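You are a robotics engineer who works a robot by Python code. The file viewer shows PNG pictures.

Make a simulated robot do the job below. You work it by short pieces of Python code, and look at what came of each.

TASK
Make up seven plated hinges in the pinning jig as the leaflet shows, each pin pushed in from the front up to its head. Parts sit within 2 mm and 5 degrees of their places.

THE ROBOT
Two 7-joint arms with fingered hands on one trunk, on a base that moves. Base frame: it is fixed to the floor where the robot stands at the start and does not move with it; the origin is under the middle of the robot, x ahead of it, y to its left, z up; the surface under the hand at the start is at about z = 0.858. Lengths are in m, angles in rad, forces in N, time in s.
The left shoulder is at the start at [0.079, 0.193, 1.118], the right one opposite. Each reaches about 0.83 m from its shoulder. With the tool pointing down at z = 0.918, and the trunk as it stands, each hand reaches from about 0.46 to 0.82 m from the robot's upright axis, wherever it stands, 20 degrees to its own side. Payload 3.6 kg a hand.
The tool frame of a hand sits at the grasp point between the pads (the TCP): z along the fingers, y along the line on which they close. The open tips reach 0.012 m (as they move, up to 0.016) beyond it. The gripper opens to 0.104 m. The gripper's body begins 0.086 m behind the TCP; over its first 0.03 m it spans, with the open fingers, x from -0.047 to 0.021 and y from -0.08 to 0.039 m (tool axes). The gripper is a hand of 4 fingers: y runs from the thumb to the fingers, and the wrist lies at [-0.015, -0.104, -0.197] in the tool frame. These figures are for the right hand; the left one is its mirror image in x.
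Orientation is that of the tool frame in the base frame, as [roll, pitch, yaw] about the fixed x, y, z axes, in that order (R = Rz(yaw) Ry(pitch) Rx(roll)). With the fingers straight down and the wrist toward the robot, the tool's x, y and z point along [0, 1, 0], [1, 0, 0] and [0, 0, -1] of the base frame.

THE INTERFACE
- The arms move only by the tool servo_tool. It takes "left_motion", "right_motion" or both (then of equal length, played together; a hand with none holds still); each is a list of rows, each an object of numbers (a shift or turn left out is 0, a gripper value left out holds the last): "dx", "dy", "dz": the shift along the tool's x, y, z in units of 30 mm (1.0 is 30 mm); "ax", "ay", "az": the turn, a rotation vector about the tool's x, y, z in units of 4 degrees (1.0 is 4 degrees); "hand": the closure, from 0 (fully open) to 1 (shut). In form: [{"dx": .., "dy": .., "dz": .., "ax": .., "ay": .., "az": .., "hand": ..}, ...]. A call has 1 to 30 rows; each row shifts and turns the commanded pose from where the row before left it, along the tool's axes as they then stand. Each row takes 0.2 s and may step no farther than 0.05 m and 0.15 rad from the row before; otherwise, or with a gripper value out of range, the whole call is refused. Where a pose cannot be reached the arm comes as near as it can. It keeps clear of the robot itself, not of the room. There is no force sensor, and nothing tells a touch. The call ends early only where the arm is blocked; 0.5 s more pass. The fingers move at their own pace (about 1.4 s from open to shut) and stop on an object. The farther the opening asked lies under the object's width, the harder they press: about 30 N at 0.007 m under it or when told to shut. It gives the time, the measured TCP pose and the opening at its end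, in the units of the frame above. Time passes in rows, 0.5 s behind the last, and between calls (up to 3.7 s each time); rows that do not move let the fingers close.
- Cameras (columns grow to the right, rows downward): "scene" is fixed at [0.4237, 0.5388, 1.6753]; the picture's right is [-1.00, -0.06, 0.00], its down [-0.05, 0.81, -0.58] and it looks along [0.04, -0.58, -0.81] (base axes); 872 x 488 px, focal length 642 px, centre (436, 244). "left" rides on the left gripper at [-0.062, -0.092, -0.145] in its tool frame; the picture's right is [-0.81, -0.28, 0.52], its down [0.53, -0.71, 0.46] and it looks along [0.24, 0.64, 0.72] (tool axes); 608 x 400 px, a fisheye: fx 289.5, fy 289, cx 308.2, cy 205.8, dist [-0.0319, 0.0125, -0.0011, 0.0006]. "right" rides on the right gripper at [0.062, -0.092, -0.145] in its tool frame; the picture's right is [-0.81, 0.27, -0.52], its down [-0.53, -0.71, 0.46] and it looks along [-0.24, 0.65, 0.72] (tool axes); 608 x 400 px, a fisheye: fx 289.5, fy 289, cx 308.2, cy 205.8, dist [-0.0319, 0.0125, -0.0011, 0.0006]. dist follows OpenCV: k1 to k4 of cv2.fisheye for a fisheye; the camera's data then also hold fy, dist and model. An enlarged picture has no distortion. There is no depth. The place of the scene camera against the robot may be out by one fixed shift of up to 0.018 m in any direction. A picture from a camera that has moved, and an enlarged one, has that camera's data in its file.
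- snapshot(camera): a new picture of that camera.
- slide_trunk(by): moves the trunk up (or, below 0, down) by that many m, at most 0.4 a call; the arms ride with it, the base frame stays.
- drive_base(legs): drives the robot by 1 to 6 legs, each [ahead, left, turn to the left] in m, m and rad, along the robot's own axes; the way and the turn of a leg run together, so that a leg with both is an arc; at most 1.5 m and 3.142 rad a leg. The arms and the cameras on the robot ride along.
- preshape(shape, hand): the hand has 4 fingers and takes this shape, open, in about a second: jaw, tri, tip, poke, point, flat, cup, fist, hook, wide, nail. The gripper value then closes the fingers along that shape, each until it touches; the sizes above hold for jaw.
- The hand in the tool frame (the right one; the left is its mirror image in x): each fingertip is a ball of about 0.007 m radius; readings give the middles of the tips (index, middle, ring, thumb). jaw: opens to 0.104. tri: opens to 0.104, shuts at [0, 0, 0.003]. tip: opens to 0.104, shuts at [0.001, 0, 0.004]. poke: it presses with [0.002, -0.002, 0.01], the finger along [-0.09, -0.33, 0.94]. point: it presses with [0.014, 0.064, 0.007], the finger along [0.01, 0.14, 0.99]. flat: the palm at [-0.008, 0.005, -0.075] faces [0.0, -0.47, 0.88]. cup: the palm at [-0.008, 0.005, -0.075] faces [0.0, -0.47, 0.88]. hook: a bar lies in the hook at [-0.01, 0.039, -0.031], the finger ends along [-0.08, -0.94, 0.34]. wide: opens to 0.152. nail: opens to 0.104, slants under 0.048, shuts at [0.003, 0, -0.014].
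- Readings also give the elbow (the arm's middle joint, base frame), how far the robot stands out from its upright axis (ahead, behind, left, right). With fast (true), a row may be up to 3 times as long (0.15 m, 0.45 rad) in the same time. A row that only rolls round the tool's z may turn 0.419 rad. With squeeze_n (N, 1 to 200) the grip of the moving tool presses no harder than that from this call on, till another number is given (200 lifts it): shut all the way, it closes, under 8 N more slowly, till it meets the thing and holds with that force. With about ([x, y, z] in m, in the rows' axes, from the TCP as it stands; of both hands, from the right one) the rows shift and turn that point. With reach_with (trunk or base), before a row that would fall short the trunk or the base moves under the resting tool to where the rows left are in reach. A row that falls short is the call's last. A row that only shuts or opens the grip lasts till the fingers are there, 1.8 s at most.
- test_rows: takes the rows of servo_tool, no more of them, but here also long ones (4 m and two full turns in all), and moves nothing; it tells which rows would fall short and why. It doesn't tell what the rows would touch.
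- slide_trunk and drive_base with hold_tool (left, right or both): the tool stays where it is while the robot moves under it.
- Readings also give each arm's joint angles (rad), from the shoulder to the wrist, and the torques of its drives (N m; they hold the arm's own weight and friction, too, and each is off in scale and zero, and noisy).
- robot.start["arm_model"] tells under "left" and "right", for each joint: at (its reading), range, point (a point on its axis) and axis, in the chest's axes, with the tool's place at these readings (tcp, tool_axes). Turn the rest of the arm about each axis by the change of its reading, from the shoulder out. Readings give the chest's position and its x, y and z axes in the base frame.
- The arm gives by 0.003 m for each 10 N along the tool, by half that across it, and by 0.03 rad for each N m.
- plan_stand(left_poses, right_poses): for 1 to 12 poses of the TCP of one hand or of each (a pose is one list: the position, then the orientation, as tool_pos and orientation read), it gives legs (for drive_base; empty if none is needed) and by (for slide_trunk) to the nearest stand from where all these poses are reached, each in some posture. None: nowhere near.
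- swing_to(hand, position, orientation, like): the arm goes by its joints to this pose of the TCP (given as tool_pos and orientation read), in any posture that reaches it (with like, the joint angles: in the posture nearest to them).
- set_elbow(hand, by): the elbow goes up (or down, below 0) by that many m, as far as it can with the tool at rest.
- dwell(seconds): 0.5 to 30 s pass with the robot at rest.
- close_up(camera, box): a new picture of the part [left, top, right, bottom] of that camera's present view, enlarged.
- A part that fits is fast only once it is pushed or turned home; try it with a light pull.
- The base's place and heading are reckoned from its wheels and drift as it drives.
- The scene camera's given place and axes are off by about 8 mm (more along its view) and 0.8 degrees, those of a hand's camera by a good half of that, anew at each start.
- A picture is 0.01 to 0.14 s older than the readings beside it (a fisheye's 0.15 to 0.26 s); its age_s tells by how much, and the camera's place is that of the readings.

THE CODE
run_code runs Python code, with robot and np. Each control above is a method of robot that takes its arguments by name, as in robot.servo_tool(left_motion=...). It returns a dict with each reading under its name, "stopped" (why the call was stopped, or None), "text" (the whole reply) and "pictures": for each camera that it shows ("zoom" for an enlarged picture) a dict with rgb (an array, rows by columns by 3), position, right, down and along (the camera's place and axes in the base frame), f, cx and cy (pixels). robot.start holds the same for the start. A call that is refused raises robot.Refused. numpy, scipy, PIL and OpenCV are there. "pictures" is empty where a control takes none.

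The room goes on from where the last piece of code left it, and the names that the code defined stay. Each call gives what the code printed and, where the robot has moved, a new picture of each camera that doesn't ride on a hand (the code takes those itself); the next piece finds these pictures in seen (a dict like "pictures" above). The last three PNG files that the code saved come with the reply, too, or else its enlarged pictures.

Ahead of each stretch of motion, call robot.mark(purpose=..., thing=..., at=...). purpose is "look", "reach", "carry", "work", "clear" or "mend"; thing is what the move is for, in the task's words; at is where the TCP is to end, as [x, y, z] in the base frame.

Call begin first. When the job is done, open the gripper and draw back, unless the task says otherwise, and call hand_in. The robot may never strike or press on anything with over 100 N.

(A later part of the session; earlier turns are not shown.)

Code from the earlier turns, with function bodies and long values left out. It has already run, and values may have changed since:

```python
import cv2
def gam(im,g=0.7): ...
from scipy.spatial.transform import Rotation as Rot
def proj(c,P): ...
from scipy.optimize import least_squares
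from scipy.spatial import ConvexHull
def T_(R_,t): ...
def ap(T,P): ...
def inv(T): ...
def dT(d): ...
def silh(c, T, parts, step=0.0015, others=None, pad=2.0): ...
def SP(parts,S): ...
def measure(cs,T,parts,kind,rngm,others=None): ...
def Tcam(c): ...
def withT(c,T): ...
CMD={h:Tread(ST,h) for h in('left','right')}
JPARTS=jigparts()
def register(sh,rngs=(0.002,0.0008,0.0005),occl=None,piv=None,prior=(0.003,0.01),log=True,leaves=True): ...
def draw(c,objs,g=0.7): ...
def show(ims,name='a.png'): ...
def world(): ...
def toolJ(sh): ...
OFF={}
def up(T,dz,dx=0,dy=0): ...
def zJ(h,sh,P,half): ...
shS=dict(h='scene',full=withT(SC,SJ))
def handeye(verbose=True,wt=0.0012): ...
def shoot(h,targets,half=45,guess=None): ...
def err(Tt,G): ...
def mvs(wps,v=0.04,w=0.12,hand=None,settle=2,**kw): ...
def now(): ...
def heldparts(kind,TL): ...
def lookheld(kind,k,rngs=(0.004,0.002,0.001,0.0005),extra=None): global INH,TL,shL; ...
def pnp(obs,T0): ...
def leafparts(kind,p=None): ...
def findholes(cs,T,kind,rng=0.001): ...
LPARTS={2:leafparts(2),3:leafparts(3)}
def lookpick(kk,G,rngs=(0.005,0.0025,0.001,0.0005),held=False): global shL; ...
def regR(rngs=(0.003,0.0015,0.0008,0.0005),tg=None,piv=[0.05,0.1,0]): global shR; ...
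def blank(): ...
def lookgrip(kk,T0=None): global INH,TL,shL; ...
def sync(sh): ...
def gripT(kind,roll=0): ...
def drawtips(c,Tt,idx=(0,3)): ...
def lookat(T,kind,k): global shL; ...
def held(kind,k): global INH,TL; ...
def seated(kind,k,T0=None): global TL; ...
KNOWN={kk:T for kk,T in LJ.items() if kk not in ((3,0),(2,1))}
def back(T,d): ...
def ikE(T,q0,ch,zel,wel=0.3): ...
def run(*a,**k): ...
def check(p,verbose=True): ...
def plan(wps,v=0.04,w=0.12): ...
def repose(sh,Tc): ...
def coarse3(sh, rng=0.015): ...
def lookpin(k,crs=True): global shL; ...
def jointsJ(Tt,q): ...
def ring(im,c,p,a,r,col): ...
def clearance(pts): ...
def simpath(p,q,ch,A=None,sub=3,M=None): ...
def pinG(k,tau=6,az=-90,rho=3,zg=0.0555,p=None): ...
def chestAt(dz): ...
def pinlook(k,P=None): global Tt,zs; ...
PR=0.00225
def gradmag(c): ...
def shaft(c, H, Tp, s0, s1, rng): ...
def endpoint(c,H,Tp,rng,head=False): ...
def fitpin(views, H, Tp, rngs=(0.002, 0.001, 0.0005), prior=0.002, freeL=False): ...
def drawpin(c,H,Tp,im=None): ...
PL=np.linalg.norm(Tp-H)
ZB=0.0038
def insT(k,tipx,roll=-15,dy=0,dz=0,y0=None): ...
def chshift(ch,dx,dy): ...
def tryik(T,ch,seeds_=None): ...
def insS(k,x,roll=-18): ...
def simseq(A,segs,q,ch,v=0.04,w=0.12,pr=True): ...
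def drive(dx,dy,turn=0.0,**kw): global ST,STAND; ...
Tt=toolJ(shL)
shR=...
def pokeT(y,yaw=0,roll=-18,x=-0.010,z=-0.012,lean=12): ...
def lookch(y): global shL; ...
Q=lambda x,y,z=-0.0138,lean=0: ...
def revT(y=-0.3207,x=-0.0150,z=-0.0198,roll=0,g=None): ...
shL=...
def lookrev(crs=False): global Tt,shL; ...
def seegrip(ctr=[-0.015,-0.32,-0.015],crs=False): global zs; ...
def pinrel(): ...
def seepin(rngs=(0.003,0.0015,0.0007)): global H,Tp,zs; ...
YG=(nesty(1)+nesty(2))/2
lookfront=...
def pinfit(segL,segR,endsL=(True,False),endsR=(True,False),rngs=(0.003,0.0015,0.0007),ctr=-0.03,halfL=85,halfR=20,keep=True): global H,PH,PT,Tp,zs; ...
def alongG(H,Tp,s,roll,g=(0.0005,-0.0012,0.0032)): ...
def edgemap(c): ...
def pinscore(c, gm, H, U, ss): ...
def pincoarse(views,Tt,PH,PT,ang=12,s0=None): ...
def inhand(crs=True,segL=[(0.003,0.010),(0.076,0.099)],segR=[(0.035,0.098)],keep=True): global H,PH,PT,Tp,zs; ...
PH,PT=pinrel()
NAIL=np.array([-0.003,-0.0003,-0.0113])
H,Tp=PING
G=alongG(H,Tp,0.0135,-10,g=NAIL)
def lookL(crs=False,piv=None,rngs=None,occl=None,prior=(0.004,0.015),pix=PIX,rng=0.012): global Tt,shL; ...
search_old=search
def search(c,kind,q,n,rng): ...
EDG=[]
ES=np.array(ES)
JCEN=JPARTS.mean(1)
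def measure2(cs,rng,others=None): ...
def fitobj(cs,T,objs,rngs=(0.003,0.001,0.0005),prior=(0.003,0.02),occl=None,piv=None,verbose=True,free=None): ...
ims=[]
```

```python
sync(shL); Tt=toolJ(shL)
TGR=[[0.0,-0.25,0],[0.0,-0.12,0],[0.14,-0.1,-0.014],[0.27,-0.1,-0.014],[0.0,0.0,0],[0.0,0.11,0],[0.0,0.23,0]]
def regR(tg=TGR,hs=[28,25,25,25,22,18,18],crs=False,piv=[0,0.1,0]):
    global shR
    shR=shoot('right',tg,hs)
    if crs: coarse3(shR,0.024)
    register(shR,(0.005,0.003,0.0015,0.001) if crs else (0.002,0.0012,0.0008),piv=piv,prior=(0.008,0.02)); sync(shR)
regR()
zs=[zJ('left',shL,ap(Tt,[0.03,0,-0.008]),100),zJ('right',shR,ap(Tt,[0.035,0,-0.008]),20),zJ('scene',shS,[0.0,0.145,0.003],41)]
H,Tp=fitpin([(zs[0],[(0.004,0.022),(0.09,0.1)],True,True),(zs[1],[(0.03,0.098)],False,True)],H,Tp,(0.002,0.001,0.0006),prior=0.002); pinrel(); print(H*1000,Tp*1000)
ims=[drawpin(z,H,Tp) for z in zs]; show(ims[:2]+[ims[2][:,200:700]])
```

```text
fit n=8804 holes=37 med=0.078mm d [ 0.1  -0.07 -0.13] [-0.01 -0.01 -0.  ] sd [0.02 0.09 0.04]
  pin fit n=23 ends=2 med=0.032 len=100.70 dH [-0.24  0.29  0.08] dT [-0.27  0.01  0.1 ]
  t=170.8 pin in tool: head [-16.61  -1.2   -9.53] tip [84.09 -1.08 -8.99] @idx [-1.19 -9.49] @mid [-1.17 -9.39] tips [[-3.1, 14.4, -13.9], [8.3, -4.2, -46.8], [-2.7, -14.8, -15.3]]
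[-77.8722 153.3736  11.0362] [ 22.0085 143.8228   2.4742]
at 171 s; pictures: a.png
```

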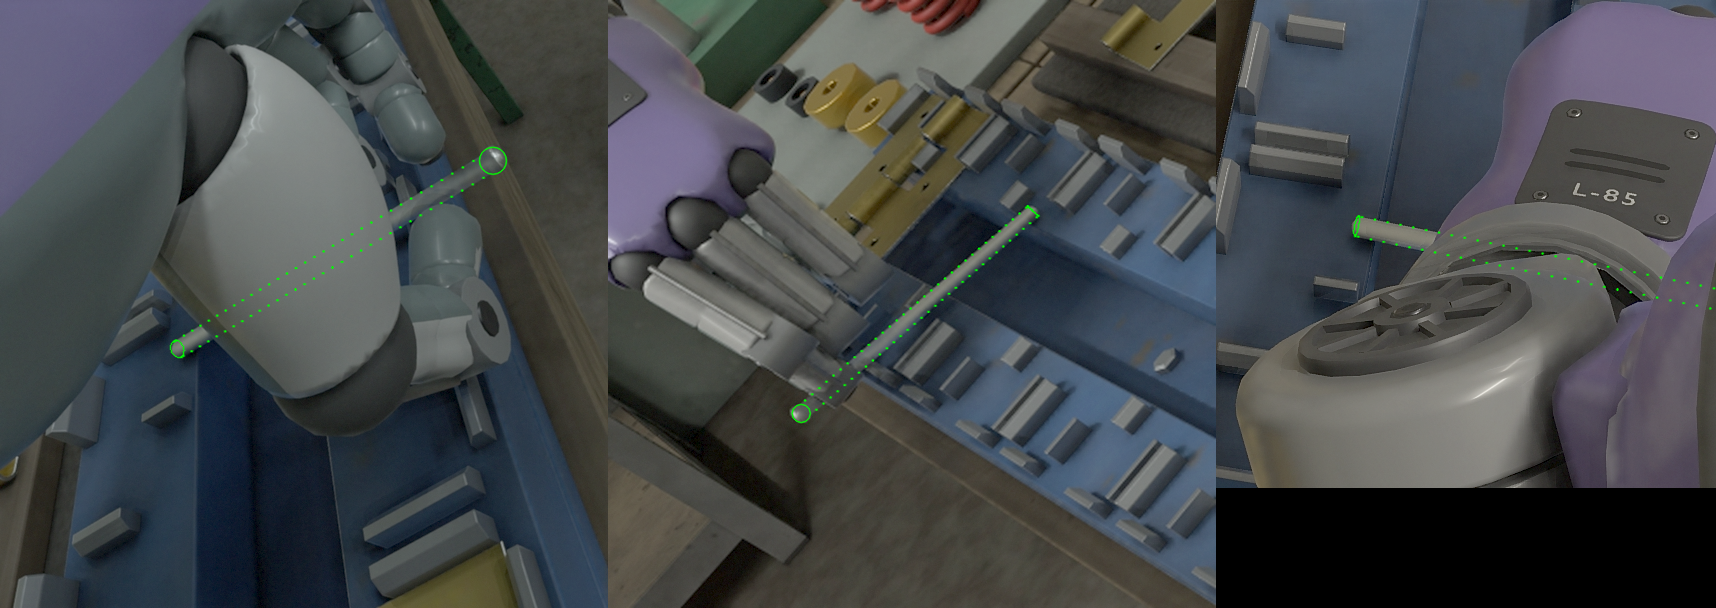

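```python
PING=(H.copy(),Tp.copy()); G=alongG(H,Tp,0.013,-3,g=NAIL)
mvs([G],v=0.003,w=0.05); lookL(); err(Tt,G); d_=ap(inv(Tt),H+(Tp-H)/PL*0.013)-NAIL; print('pin off',d_*1000)
def inhandN(crs=False,keep=True,scene=True):
    global H,Tp,zs,PH,PT
    zs=[zJ('left',shL,ap(Tt,[0.03,0,-0.01]),100),zJ('right',shR,ap(Tt,[0.04,0,-0.01]),20),zJ('scene',shS,ap(Tt,[0.075,0,-0.01]),41)]
    h_,t_=pincoarse([(zs[1],[(0.035,0.098)]),(zs[2],[(0.085,0.098)]),(zs[0],[(0.004,0.012),(0.092,0.099)])],Tt,PH,PT,ang=8) if crs else (PH,PT)
    H,Tp=fitpin([(zs[0],[(0.003,0.009),(0.091,0.1)],True,True),(zs[1],[(0.035,0.098)],False,True)]+([(zs[2],[(0.084,0.099)],False,True)] if scene else []),ap(Tt,h_),ap(Tt,t_),(0.002,0.001,0.0006),prior=0.002); r=pinrel()
    if keep: PH,PT=r
    print('  pin J head',np.round(H*1000,2),'tip',np.round(Tp*1000,2)); ims=[drawpin(z,H,Tp) for z in zs]; show(ims[:2]+[ims[2][:,200:700]])
if abs(d_[2])<0.0013 and abs(d_[1])<0.002:
    run(pl=[CMD['left']]*3,hl=[1.0,None,None],squeeze_n=5)
    lookL(); PH,PT=NAIL-[0.013,0,0],NAIL+[PL-0.013,0,0]; inhandN(True)
```

```text
left t=172.2 J [-68.7479 152.7127  -6.6178] err mm [-0.42 -0.34 -1.76] deg [-0.11 -0.26  0.15] w 0.0152 stopped None
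  fit n=467 holes=0 med=0.068mm d [0.78 0.07 1.49] [-0.15 -0.41  0.1 ] sd [0.21 0.14 0.5 ]
  at [-63.83 150.95  -3.03] off goal mm [-0.79 -0.07 -1.48] deg [ 0.15  0.41 -0.1 ]
pin off [ 0.5541 -0.0799 -1.5308]
at 172 s; pictures: scene, 1049_zoom.png, 1050_zoom.png, 1051_zoom.png
```

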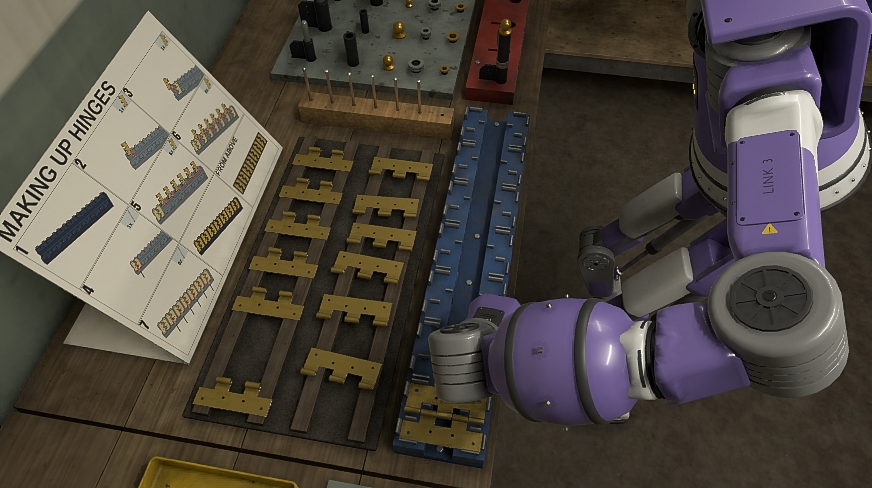

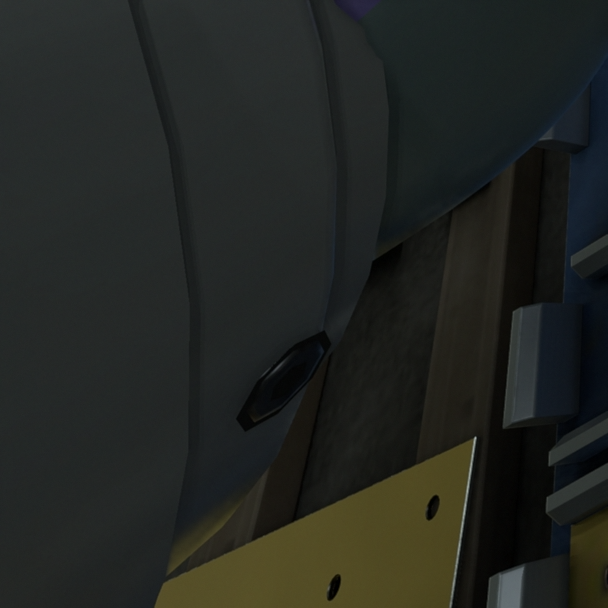

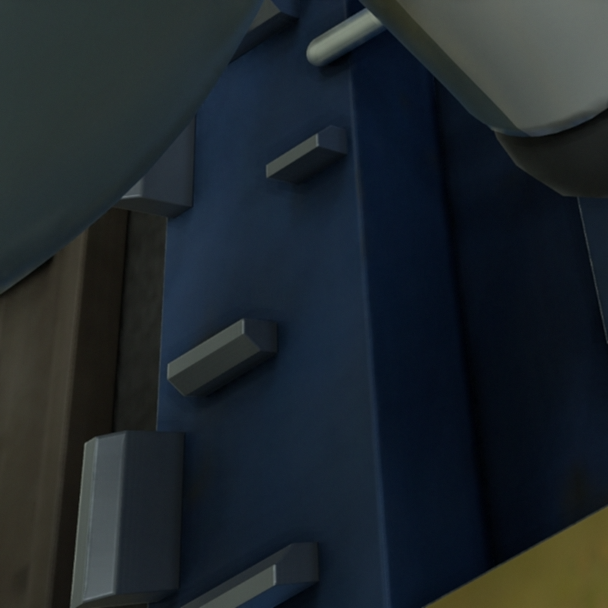

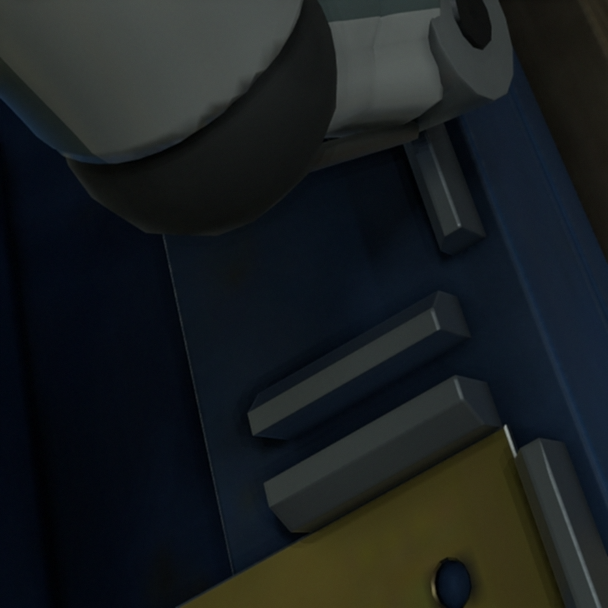

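```python
run(pl=[CMD['left']]*3,hl=[1.0,None,None],squeeze_n=5)
lookL(prior=(0.001,0.005)); PH,PT=NAIL-[0.013,0,0],NAIL+[PL-0.013,0,0]; inhandN(True)
```

```text
left t=174.1 J [-68.9346 152.5897  -6.6177] err mm [-0.62 -0.44 -1.76] deg [-0.08 -0.15  0.15] w 0.0002 stopped None
  fit n=493 holes=0 med=0.067mm d [ 0.23 -0.38  0.05] [ 0.09  0.19 -0.19] sd [0.19 0.14 0.4 ]
  coarse pin: score 6.97 dir deg [ 4.24 -1.5 ]
  pin fit n=19 ends=3 med=0.042 len=100.69 dH [-0.35  1.72  0.77] dT [-0.75 -0.08 -0.47]
  t=174.1 pin in tool: head [-16.52  -4.14 -12.69] tip [ 83.74   5.07 -13.96] @idx [ -3.41 -12.79] @mid [ -1.82 -13.01] tips [[-4.3, 4.9, -13.0], [8.8, -3.7, -56.0], [-2.8, -10.3, -14.7]]
  pin J head [-78.89 157.59  10.78] tip [ 19.84 139.14   3.64]
at 174 s; pictures: scene, a.png
```

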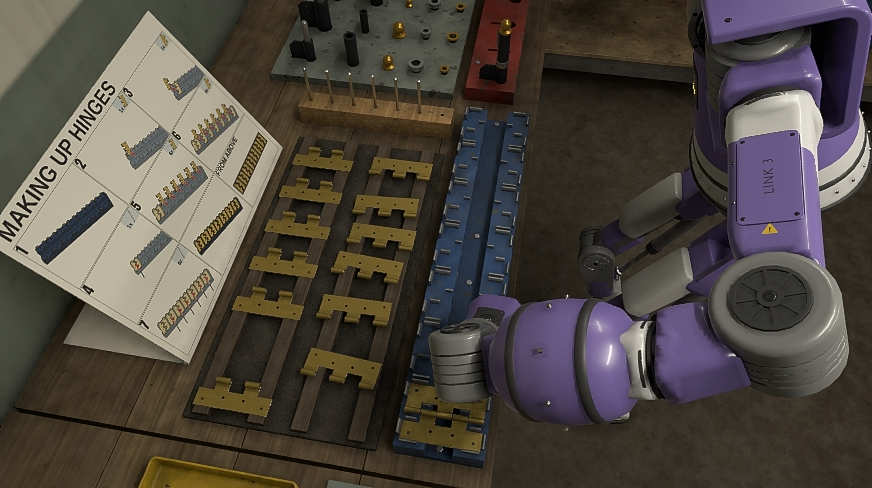

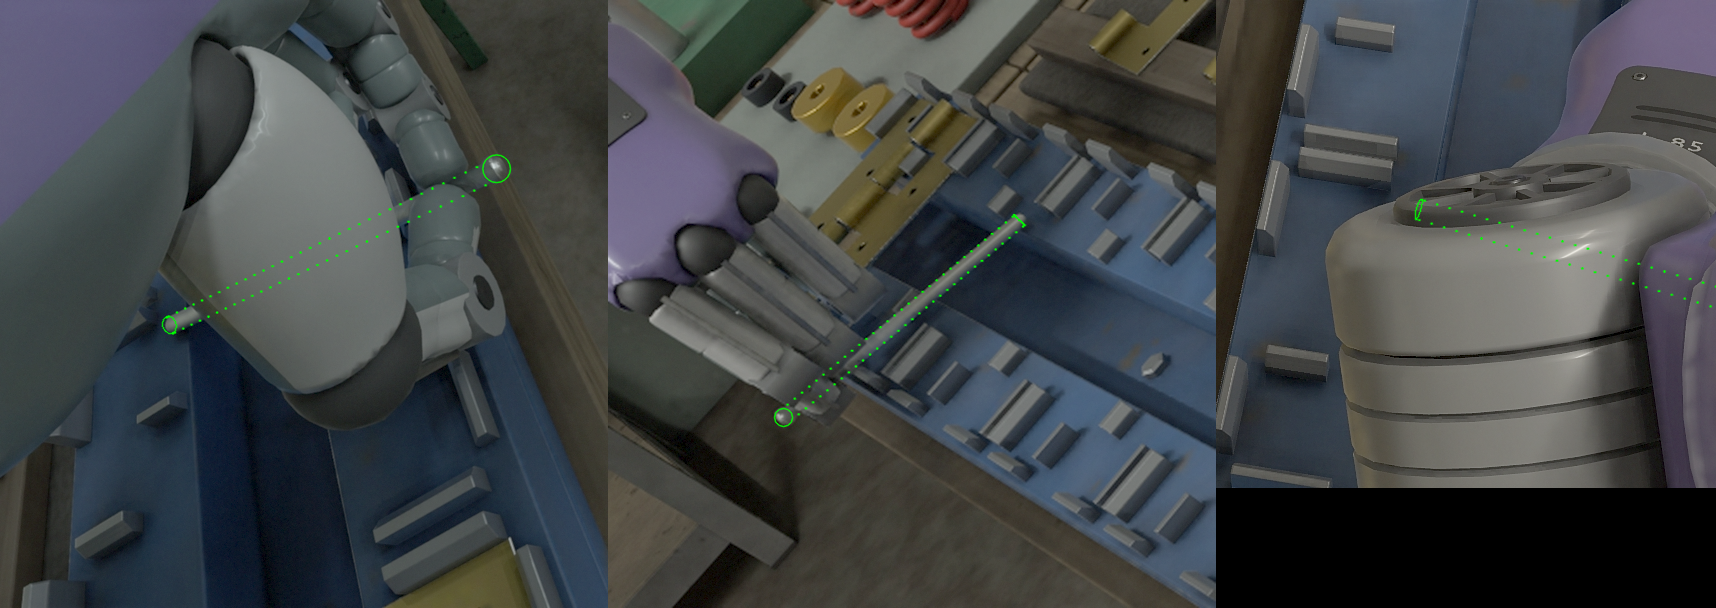

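```python
mvs([up(now(),0.003)],v=0.003,settle=3); lookL(prior=(0.001,0.004)); inhandN(True,scene=False)
```

```text
left t=175.3 J [-68.7262 153.414   -3.5165] err mm [-0.33  0.35 -1.66] deg [-0.08 -0.15  0.15] w 0.0002 stopped None
  fit n=478 holes=1 med=0.067mm d [-0.89  0.19 -0.5 ] [ 0.13  0.08 -0.02] sd [0.16 0.11 0.31]
  coarse pin: score 5.99 dir deg [2.   0.28]
  pin fit n=18 ends=3 med=0.033 len=100.70 dH [ 1.28  0.17 -1.41] dT [ 1.38 -0.17  0.27]
  t=175.3 pin in tool: head [-15.21  -2.55 -10.71] tip [ 85.41   1.38 -11.89] @idx [ -2.28 -10.78] @mid [ -1.61 -10.99] tips [[-4.3, 4.9, -13.0], [8.5, -2.7, -56.9], [-2.3, -9.5, -16.5]]
  pin J head [-77.04 155.61  12.25] tip [ 22.51 142.4    4.86]
at 175 s; pictures: scene, a.png
```

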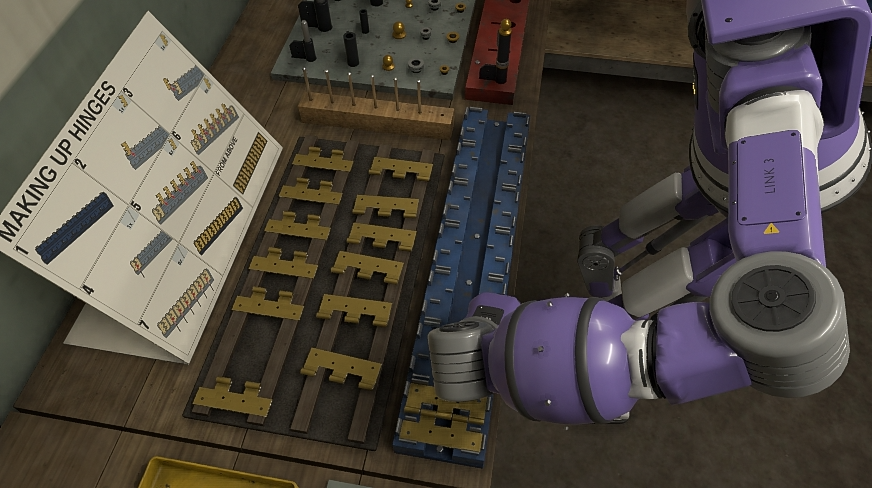

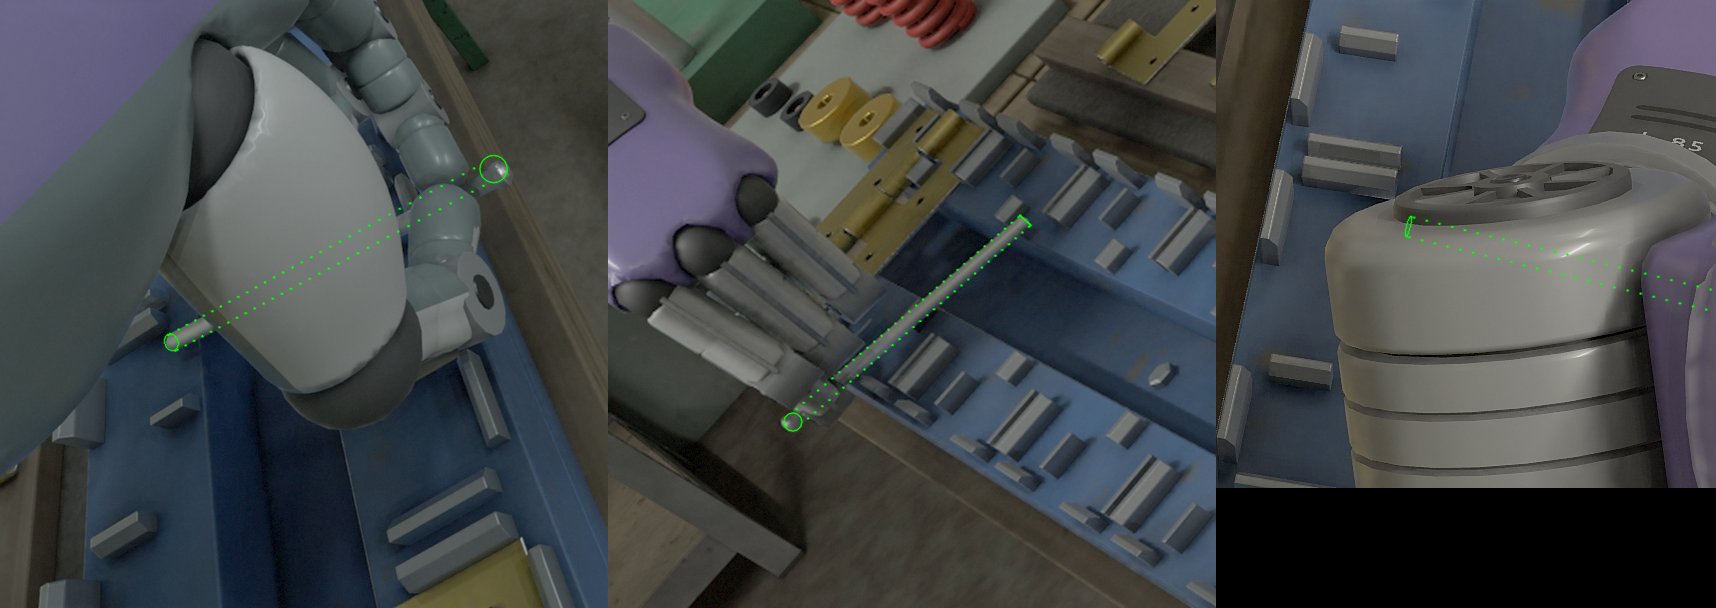

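```python
def endpoint(c,H,Tp,rng,head=False):
    im=gradmag(c); u=(Tp-H)/np.linalg.norm(Tp-H); P0=H if head else Tp; sg=-1 if head else 1; P=H if head else Tp-u*PR
    q=proj(c,P); t=(proj(c,P+u*0.001)-q)*sg; sc=np.linalg.norm(t)/0.001; t/=np.linalg.norm(t); n=np.array([-t[1],t[0]])
    h,w=im.shape[:2]
    if min(q)<10 or q[0]>w-10 or q[1]>h-10: return None
    v=P-c['position']; v/=np.linalg.norm(v); side=np.cross(v,u); side/=np.linalg.norm(side); upv=np.cross(side,v)
    if upv@u*sg<0: upv=-upv
    an=np.linspace(-1.2,1.2,13); r_=0.00305 if head else PR*0.98; O=P+np.sin(an)[:,None]*side*r_+np.cos(an)[:,None]*upv*r_
    uv=proj(c,O); nn=uv-q; nn/=np.linalg.norm(nn,axis=1)[:,None]
    offs=np.arange(-rng*sc-1,rng*sc+1.01,0.25); X=uv[None]+offs[:,None,None]*t
    f=lambda Z: cv2.remap(im,Z[...,0].astype(np.float32),Z[...,1].astype(np.float32),cv2.INTER_LINEAR,borderMode=cv2.BORDER_REPLICATE)
    g=np.sqrt(np.linalg.norm(f(X+nn*0.7)-f(X-nn*0.7),axis=-1)).mean(1); k=g.argmax()
    return (proj(c,P0)+t*offs[k],t,sc) if 0<k<len(offs)-1 else None
mvs([up(now(),0.008,0.002)],v=0.005,settle=4); lookL(prior=(0.002,0.006)); inhandN(True,scene=False)
z3=zJ('left',shL,ap(Tt,[-0.008,0,-0.011]),30); z4=zJ('left',shL,Tp,25); show([drawpin(z3,H,Tp),drawpin(z4,H,Tp),drawpin(zs[1],H,Tp)])
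```

```text
left t=177.0 J [-65.0228 154.5465   3.979 ] err mm [ 1.46  1.28 -2.15] deg [-0.08 -0.15  0.15] w 0.0002 stopped None
  fit n=600 holes=2 med=0.069mm d [-1.39 -0.26  0.5 ] [ 0.06  0.07 -0.03] sd [0.11 0.08 0.28]
  coarse pin: score 6.18 dir deg [ 6.2  -1.91]
  pin fit n=18 ends=3 med=0.015 len=100.69 dH [ 0.35  0.11 -0.06] dT [ 0.29 -0.09 -0.51]
  t=177.0 pin in tool: head [-14.78  -4.76 -10.35] tip [ 85.26   6.31 -13.25] @idx [ -4.07 -10.53] @mid [ -2.16 -11.03] tips [[-4.3, 4.9, -13.0], [8.5, -2.7, -56.9], [-2.3, -9.5, -16.5]]
  pin J head [-73.08 158.03  19.21] tip [ 25.44 137.9   14.14]
at 177 s; pictures: scene, a.png
```

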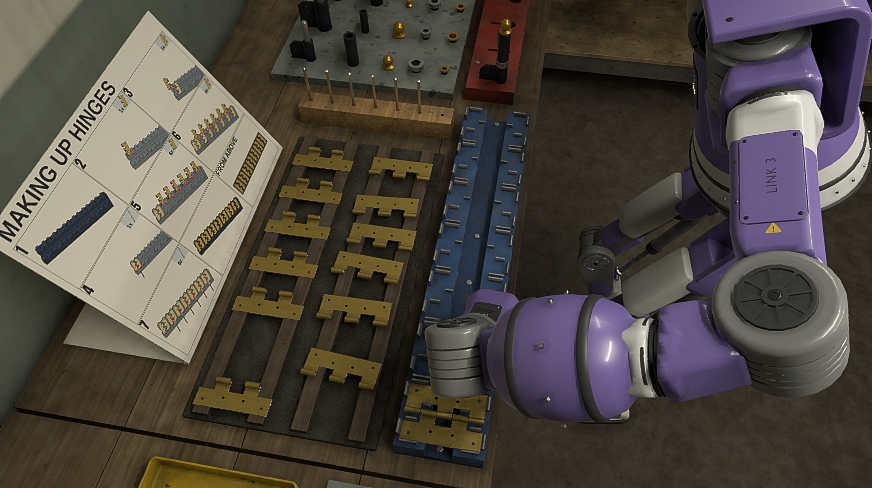

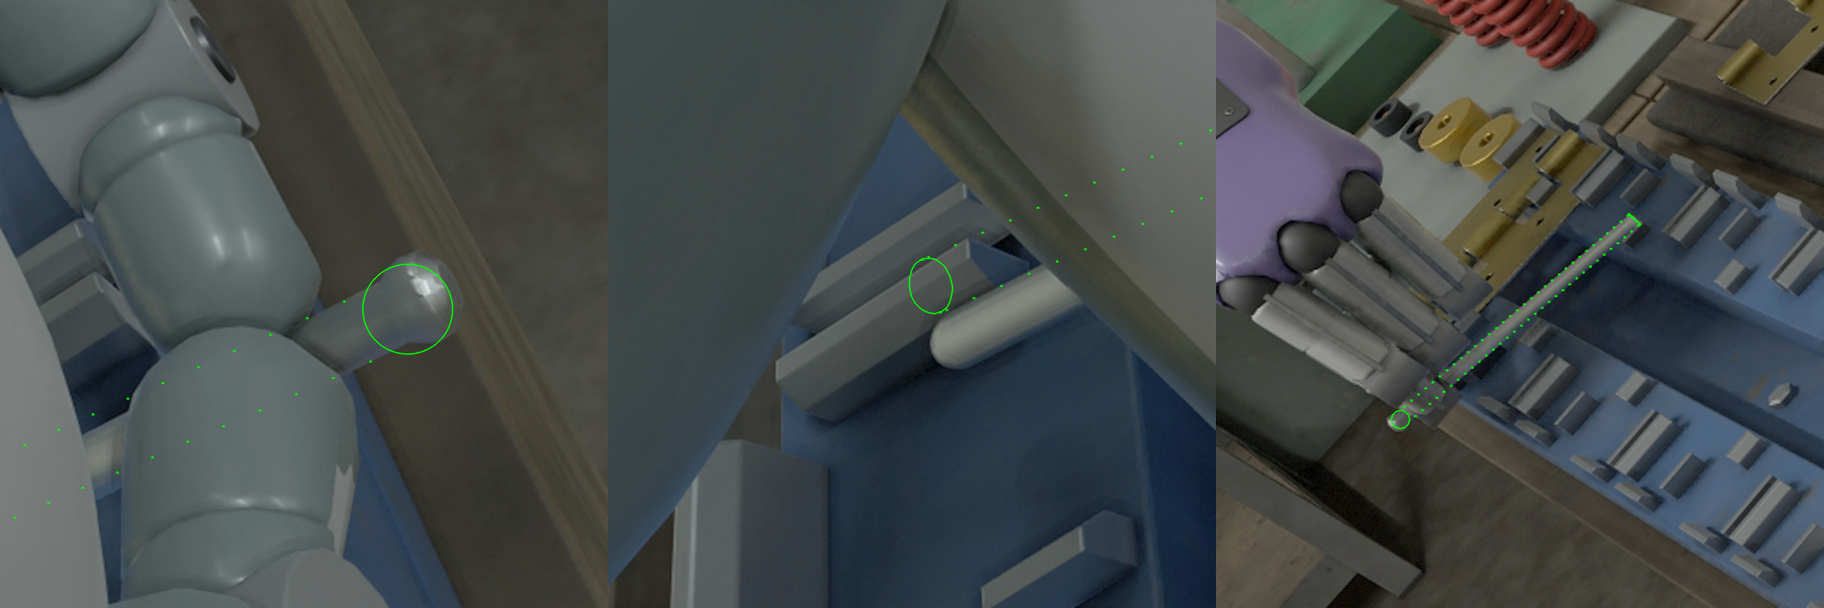

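```python
def inhandN(crs=False,keep=True,scene=False,rngs=(0.002,0.001,0.0006),segR=[(0.035,0.098)],tipL=True,tipR=True,segL=[(0.0035,0.0085),(0.088,0.099)]):
    global H,Tp,zs,PH,PT
    zs=[zJ('left',shL,ap(Tt,[-0.008,0,-0.011]),35),zJ('left',shL,ap(Tt,PT)+[-0.002,0,0],35),zJ('right',shR,ap(Tt,[0.04,0,-0.01]),18)]
    V=[(zs[0],segL[:1],True,False),(zs[1],segL[1:],False,tipL),(zs[2],segR,True,tipR)]
    if scene: zs.append(zJ('scene',shS,ap(Tt,[0.075,0,-0.01]),41)); V.append((zs[3],[(0.084,0.099)],False,True))
    H,Tp=fitpin(V,ap(Tt,PH),ap(Tt,PT),rngs,prior=0.002); r=pinrel()
    if keep: PH,PT=r
    print('  pin J head',np.round(H*1000,2),'tip',np.round(Tp*1000,2)); show([drawpin(z,H,Tp)[:,:608] for z in zs[:3]])
PH,PT=np.array([-0.0158,-0.003,-0.0107]),np.array([0.0848,0.0014,-0.0115]); inhandN(rngs=(0.003,0.002,0.001,0.0006))
ST=robot.dwell(seconds=2.0); inhandN()
```

```text
pin fit n=18 ends=3 med=0.029 len=100.70 dH [ 1.47  1.31 -0.55] dT [ 1.29 -0.31  0.19]
  t=177.0 pin in tool: head [-14.42  -4.47 -10.35] tip [ 86.09   1.61 -11.79] @idx [ -4.11 -10.44] @mid [ -3.06 -10.68] tips [[-4.3, 4.9, -13.0], [8.5, -2.7, -56.9], [-2.3, -9.5, -16.5]]
  pin J head [-72.75 157.7   19.2 ] tip [ 26.55 142.42  12.33]
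  pin fit n=11 ends=3 med=0.102 len=100.70 dH [-0.12  2.    2.86] dT [-0.77  0.44 -1.42]
  t=179.0 pin in tool: head [-14.97  -6.28 -13.29] tip [ 85.41   1.16 -10.32] @idx [ -5.8 -13.1] @mid [ -4.51 -12.59] tips [[-4.3, 4.9, -13.0], [8.5, -2.7, -56.9], [-3.6, -10.1, -15.2]]
  pin J head [-72.88 159.7   22.06] tip [ 25.78 142.85  10.91]
at 179 s; pictures: scene, a.png
```

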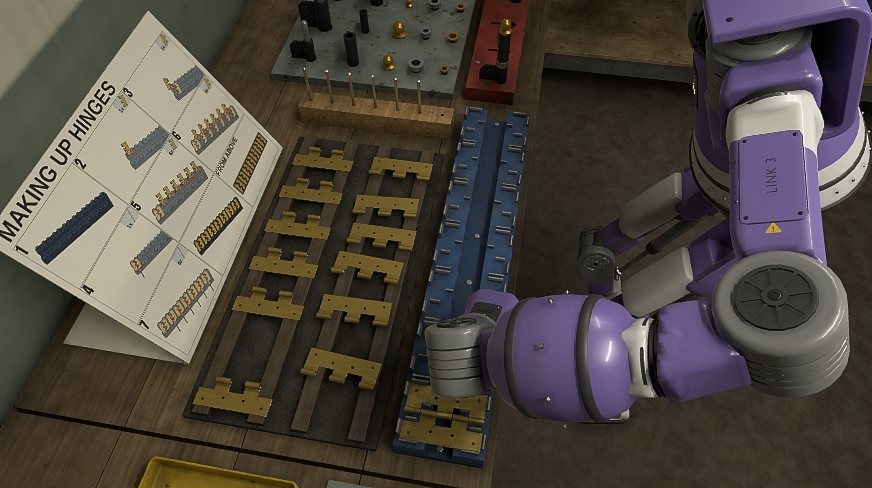

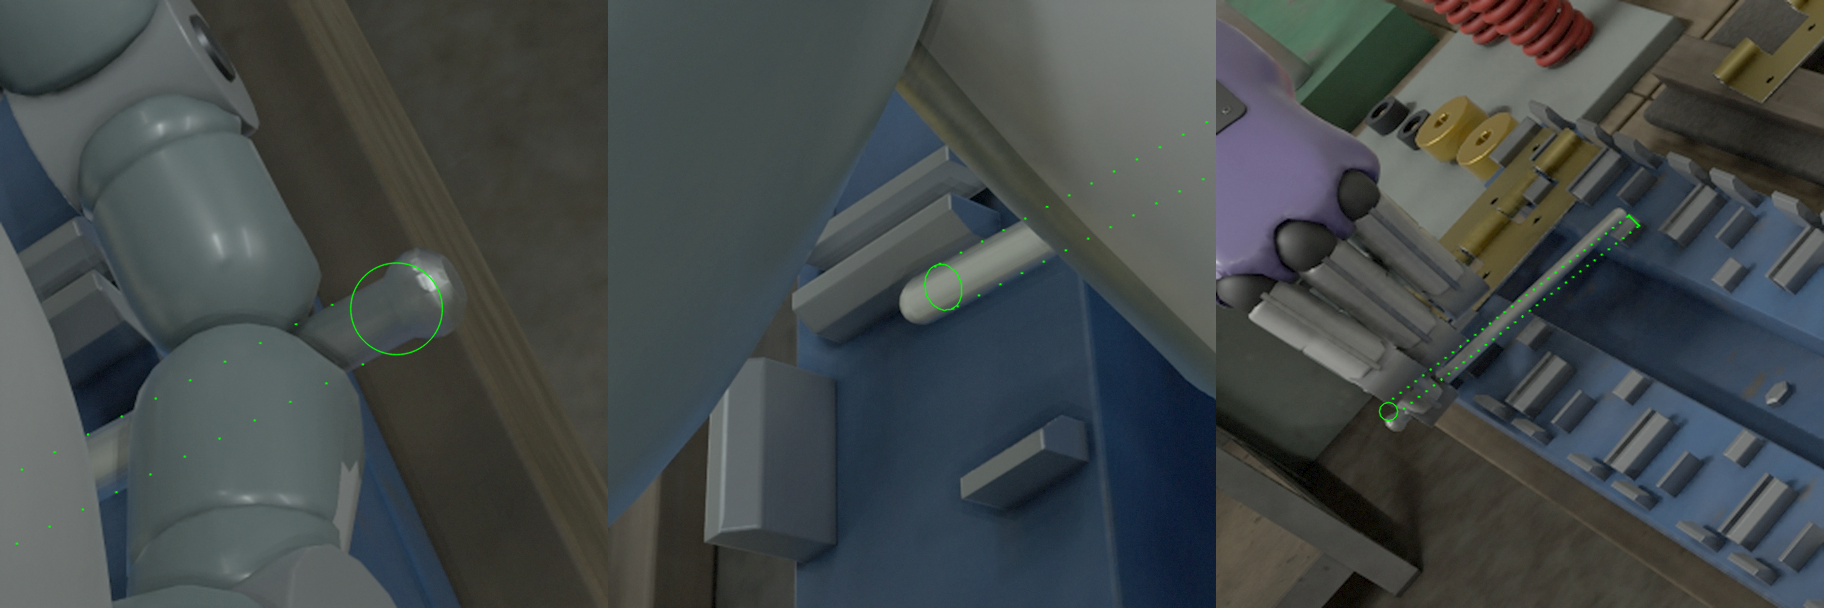

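```python
def arcscore(c,gm,C,U,r,amax=1.3):
    # C: n x 3 centres of a round end, U: n x 3 outward directions
    V=C-c['position']; V/=np.linalg.norm(V,axis=1)[:,None]; side=np.cross(V,U); side/=np.linalg.norm(side,axis=1)[:,None]; upv=np.cross(side,V); upv*=np.sign((upv*U).sum(1))[:,None]
    an=np.linspace(-amax,amax,9); O=C[:,None]+r*(np.sin(an)[None,:,None]*side[:,None]+np.cos(an)[None,:,None]*upv[:,None])
    q=proj(c,O); N=q-proj(c,C)[:,None]; N/=np.linalg.norm(N,axis=-1,keepdims=True); X,Y=q[...,0].astype(np.float32),q[...,1].astype(np.float32)
    gx=cv2.remap(gm[0],X,Y,cv2.INTER_LINEAR); gy=cv2.remap(gm[1],X,Y,cv2.INTER_LINEAR)
    n_=np.linalg.norm(gx*N[...,:1]+gy*N[...,1:],axis=-1); t_=np.linalg.norm(-gx*N[...,1:]+gy*N[...,:1],axis=-1)
    return np.sqrt(np.clip(n_-t_,0,None)).mean(1)
def GM(c,s=1.0): return [cv2.GaussianBlur(x,(0,0),s) for x in edgemap(c)]
def findend(c,P,U,r,rng,ex,ey,L=0.0,step=0.0002,s=1.2):
    g=np.arange(-rng,rng+1e-9,step); A,B_=np.meshgrid(g,g); C=P+A.reshape(-1,1)*ex+B_.reshape(-1,1)*ey; gm=GM(c,s); Un=np.repeat(U[None],len(C),0); sc=arcscore(c,gm,C,Un,r)
    if L>0:
        I=np.argsort(-sc)[:150]; s2=np.array([pinscore(c,gm,C[i],-U[None],np.arange(0.001+r*0.5,L,0.001))[0] for i in I]); k=I[np.argmax(sc[I]*s2)]
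    else: k=sc.argmax()
    return C[k],sc[k]
def viewaxes(c,P,U):
    v=P-c['position']; v/=np.linalg.norm(v); a=np.cross(v,U); a/=np.linalg.norm(a); return a,np.cross(a,v)
def inhandN(keep=True,rt=0.007,segR=(0.035,0.097),freeL=False,tipL=True,name='a.png',halfR=18):
    global H,Tp,zs,PH,PT
    H,Tp=ap(Tt,PH),ap(Tt,PT); u=(Tp-H)/np.linalg.norm(Tp-H)
    zs=[zJ('left',shL,ap(Tt,[-0.010,0,-0.011]),35),zJ('left',shL,Tp-u*0.002,40),zJ('right',shR,(H+Tp)/2+u*0.005,halfR)]
    Hc,s1=findend(zs[0],H,-u,0.00305,0.003,*viewaxes(zs[0],H,u),L=0.006); Tc,s2=findend(zs[1],Tp-u*PR,u,PR,rt,*viewaxes(zs[1],Tp,u),L=0.007)
    o=zs[0]['position']; d1=(Hc-o)/np.linalg.norm(Hc-o); d2=(Tc-o)/np.linalg.norm(Tc-o); gm=GM(zs[2],0.8); best=(-1,)
    for a in np.arange(-0.003,0.0031,0.0004):
        Hh=Hc+d1*a; Tc_=Tc[None]+d2[None]*np.arange(-0.009,0.0091,0.0003)[:,None]; U=Tc_-Hh; Ln=np.linalg.norm(U,axis=1); U/=Ln[:,None]
        sc=pinscore(zs[2],gm,Hh,U,np.arange(segR[0],segR[1],0.0015))*np.exp(-0.5*((Ln+PR-PL)/0.004)**2); k=sc.argmax()
        if sc[k]>best[0]: best=(sc[k],Hh,Tc_[k]+U[k]*PR)
    print('  ends %.2f %.2f shaft %.2f len %.2f'%(s1,s2,best[0],np.linalg.norm(best[2]-best[1])*1000))
    V=[(zs[0],[(0.0035,0.0085)],True,False),(zs[1],[(PL-0.011,PL-0.001)],False,True),(zs[2],[segR],False,False)]
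    H,Tp=fitpin(V,best[1],best[2],(0.0008,0.0005),prior=0.002,freeL=freeL); r=pinrel()
    if keep: PH,PT=r
    print('  pin J head',np.round(H*1000,2),'tip',np.round(Tp*1000,2)); show([drawpin(z,H,Tp) for z in zs],name)
def drawpin(c,H,Tp,im=None):
    im=gam(c['rgb'],0.6).copy() if im is None else im; Ln=np.linalg.norm(Tp-H); u=(Tp-H)/Ln
    for s in np.arange(0.004,Ln-0.002,0.003):
        P=H+u*s; side=np.cross(P-c['position'],u); side/=np.linalg.norm(side)
        for sg in (-1,1): q=proj(c,P+side*PR*sg); cv2.circle(im,(int(np.clip(q[0],-1e4,1e4)*16),int(np.clip(q[1],-1e4,1e4)*16)),10,(0,255,0),-1,cv2.LINE_AA,4)
    for C,r in ((H,0.00305),(Tp-u*PR,PR)):
        a,b=viewaxes(c,C,u)
        for t in np.arange(0,6.28,0.4): q=proj(c,C+r*(np.cos(t)*a+np.sin(t)*b)); cv2.circle(im,(int(np.clip(q[0],-1e4,1e4)*16),int(np.clip(q[1],-1e4,1e4)*16)),10,(255,0,0),-1,cv2.LINE_AA,4)
    return im
PH,PT=np.array([-0.0158,-0.0035,-0.0107]),np.array([0.0858,0.0,-0.013]); inhandN(freeL=True)
```

```text
ends 1.96 4.75 shaft 3.72 len 101.00
  pin fit n=18 ends=2 med=0.039 len=101.13 dH [ 0.06  0.08 -0.02] dT [ 0.17 -0.1  -0.17]
  t=179.0 pin in tool: head [-14.97  -4.2   -9.82] tip [ 86.02  -1.35 -14.44] @idx [ -4.01 -10.12] @mid [ -3.53 -10.91] tips [[-4.3, 4.9, -13.0], [8.5, -2.7, -56.9], [-3.6, -10.1, -15.2]]
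  pin J head [-73.37 157.46  18.73] tip [ 26.97 145.5   14.8 ]
at 179 s; pictures: a.png
```

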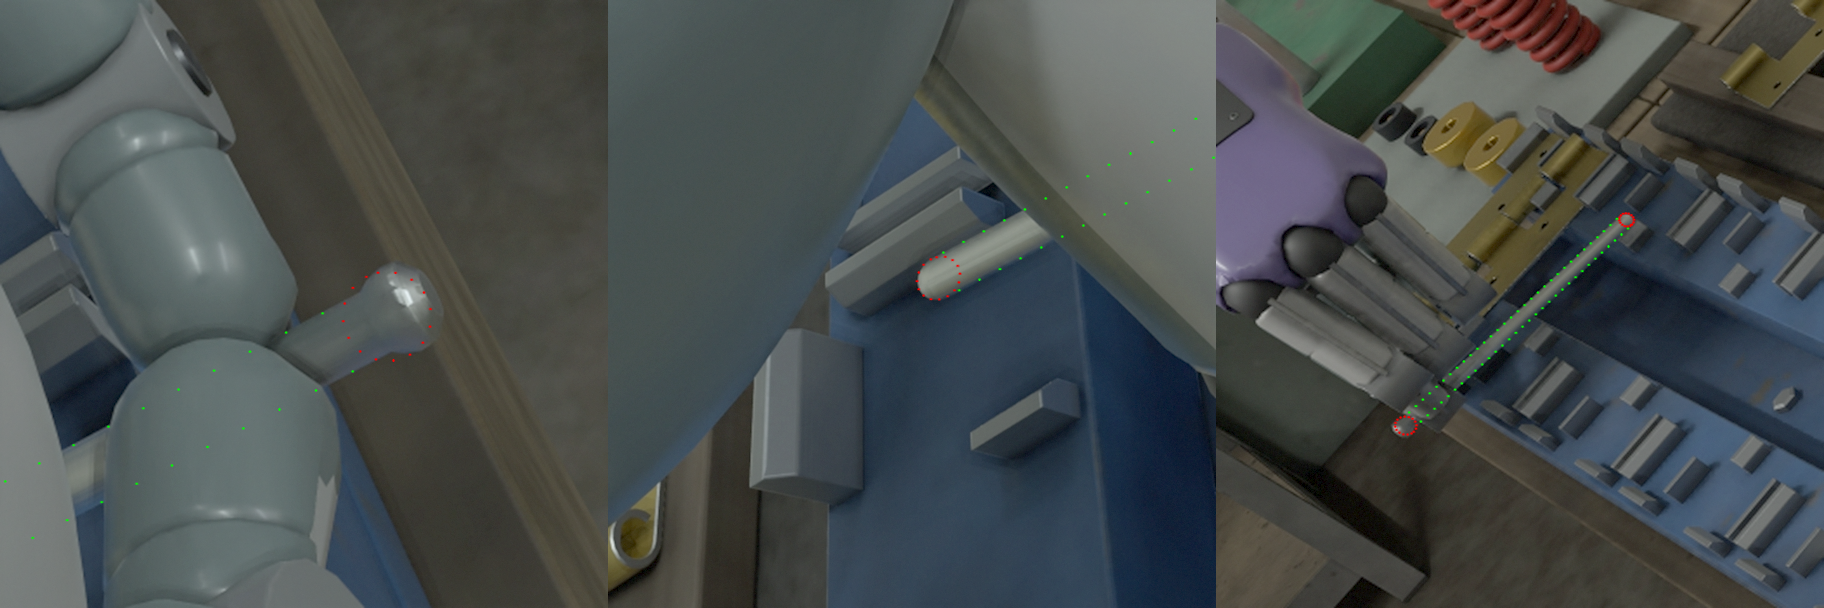

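```python
PL=0.1018
G=insT(0,-0.057,roll=-5,y0=0.2552,dz=0.0005); N=now()
robot.mark(purpose='carry',thing='pin',at=ap(OFF['left'],G[:3,3]).tolist())
p=plan([(up(N,0.008,-0.004),0.008),up(G,0.02,0.012,-0.02),(up(G,0.006,-0.003),0.012),(G,0.005)],v=0.022,w=0.06)
if check(p):
    run(pl=p+[p[-1]]*2); lookL(True,piv=[-0.05,0.255,0]); err(Tt,G); inhandN(freeL=True)
    show([draw(shL['full'],world())],'b.png')
```

```text
sim: rows 12 err 0.0001 clear 0.141 margin 0.63 q [ 1.59  1.77 -1.83  1.47 -0.74  1.37  0.94] elbow [-0.331  0.253  0.342]
left t=181.9 J [-147.0939  250.3045   -8.5984] err mm [ 3.08 -2.1  -1.74] deg [-0.09 -0.03 -0.03] w 0.0002 stopped None
  coarse [ 2.  4. -1.]
  fit n=275 holes=4 med=0.050mm d [-2.01  0.27 -0.44] [0.66 0.   0.61] sd [0.83 0.36 0.63]
  at [-143.59  247.19   -4.3 ] off goal mm [-0.08 -3.33  1.53] deg [-0.66 -0.   -0.61]
  ends 1.20 3.74 shaft 3.09 len 101.48
  pin fit n=18 ends=2 med=0.026 len=101.23 dH [ 0.2  -0.84 -0.47] dT [-0.1   0.43  0.24]
  t=181.9 pin in tool: head [-14.95  -3.74  -8.28] tip [ 86.15  -7.36 -11.78] @idx [-3.97 -8.5 ] @mid [-4.59 -9.1 ] tips [[-4.6, 3.7, -13.4], [8.5, -2.7, -56.9], [-3.5, -9.5, -13.3]]
  pin J head [-158.21  251.54    4.29] tip [-57.12 256.79   2.55]
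at 182 s; pictures: scene, a.png, b.png
```

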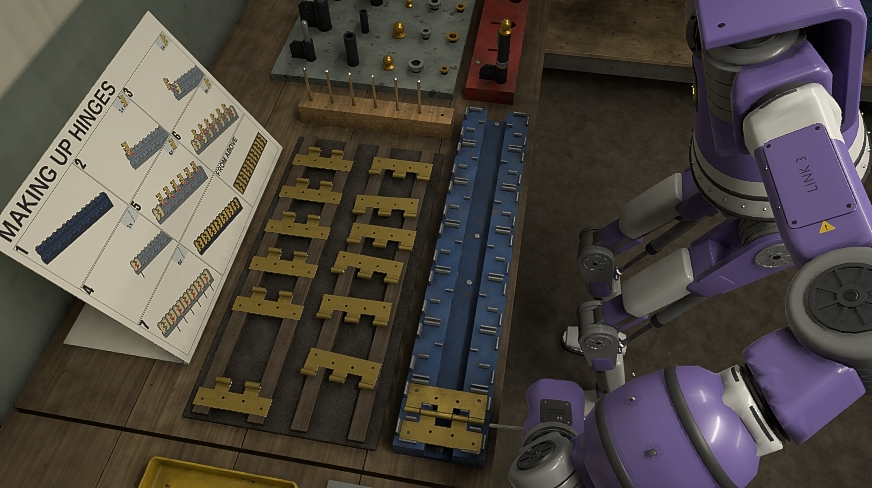

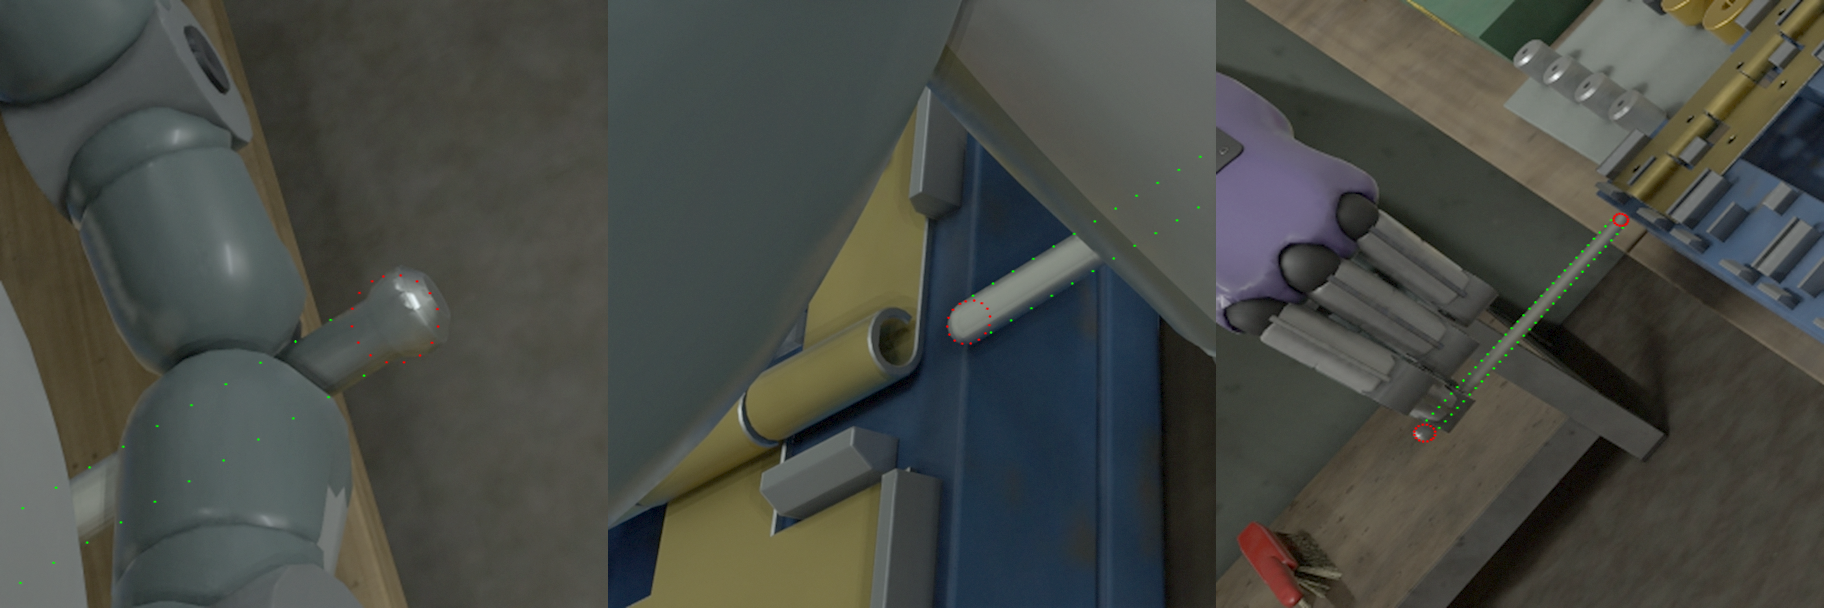

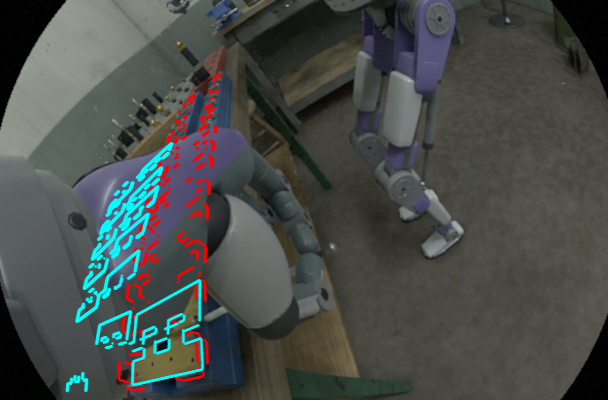

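```python
def mouthview(k,Hh=None,Tq=None,y0=None,z0=None):
    M=np.array([-0.0497,(KNOWN[(3,10+k)][1,3] if y0 is None else y0),ZB if z0 is None else z0])
    vs=[zJ('left',shL,M+[-0.003,0,0],22),zJ('scene',shS,M+[-0.01,0,0],30),zJ('right',shR,M+[-0.01,0,0],9)]; ims=[]
    for z in vs:
        im=drawpin(z,H,Tp)
        for r in (0.00255,0.00385):
            for t in np.arange(0,6.28,0.3): q=proj(z,M+r*np.array([0,np.cos(t),np.sin(t)])); cv2.circle(im,(int(q[0]*16),int(q[1]*16)),12,(0,255,255),-1,cv2.LINE_AA,4)
        ims.append(im)
    show([ims[0],ims[1][:,136:736],ims[2]],'c.png'); return vs
vs=mouthview(0)
```

```text
at 182 s; pictures: c.png
```

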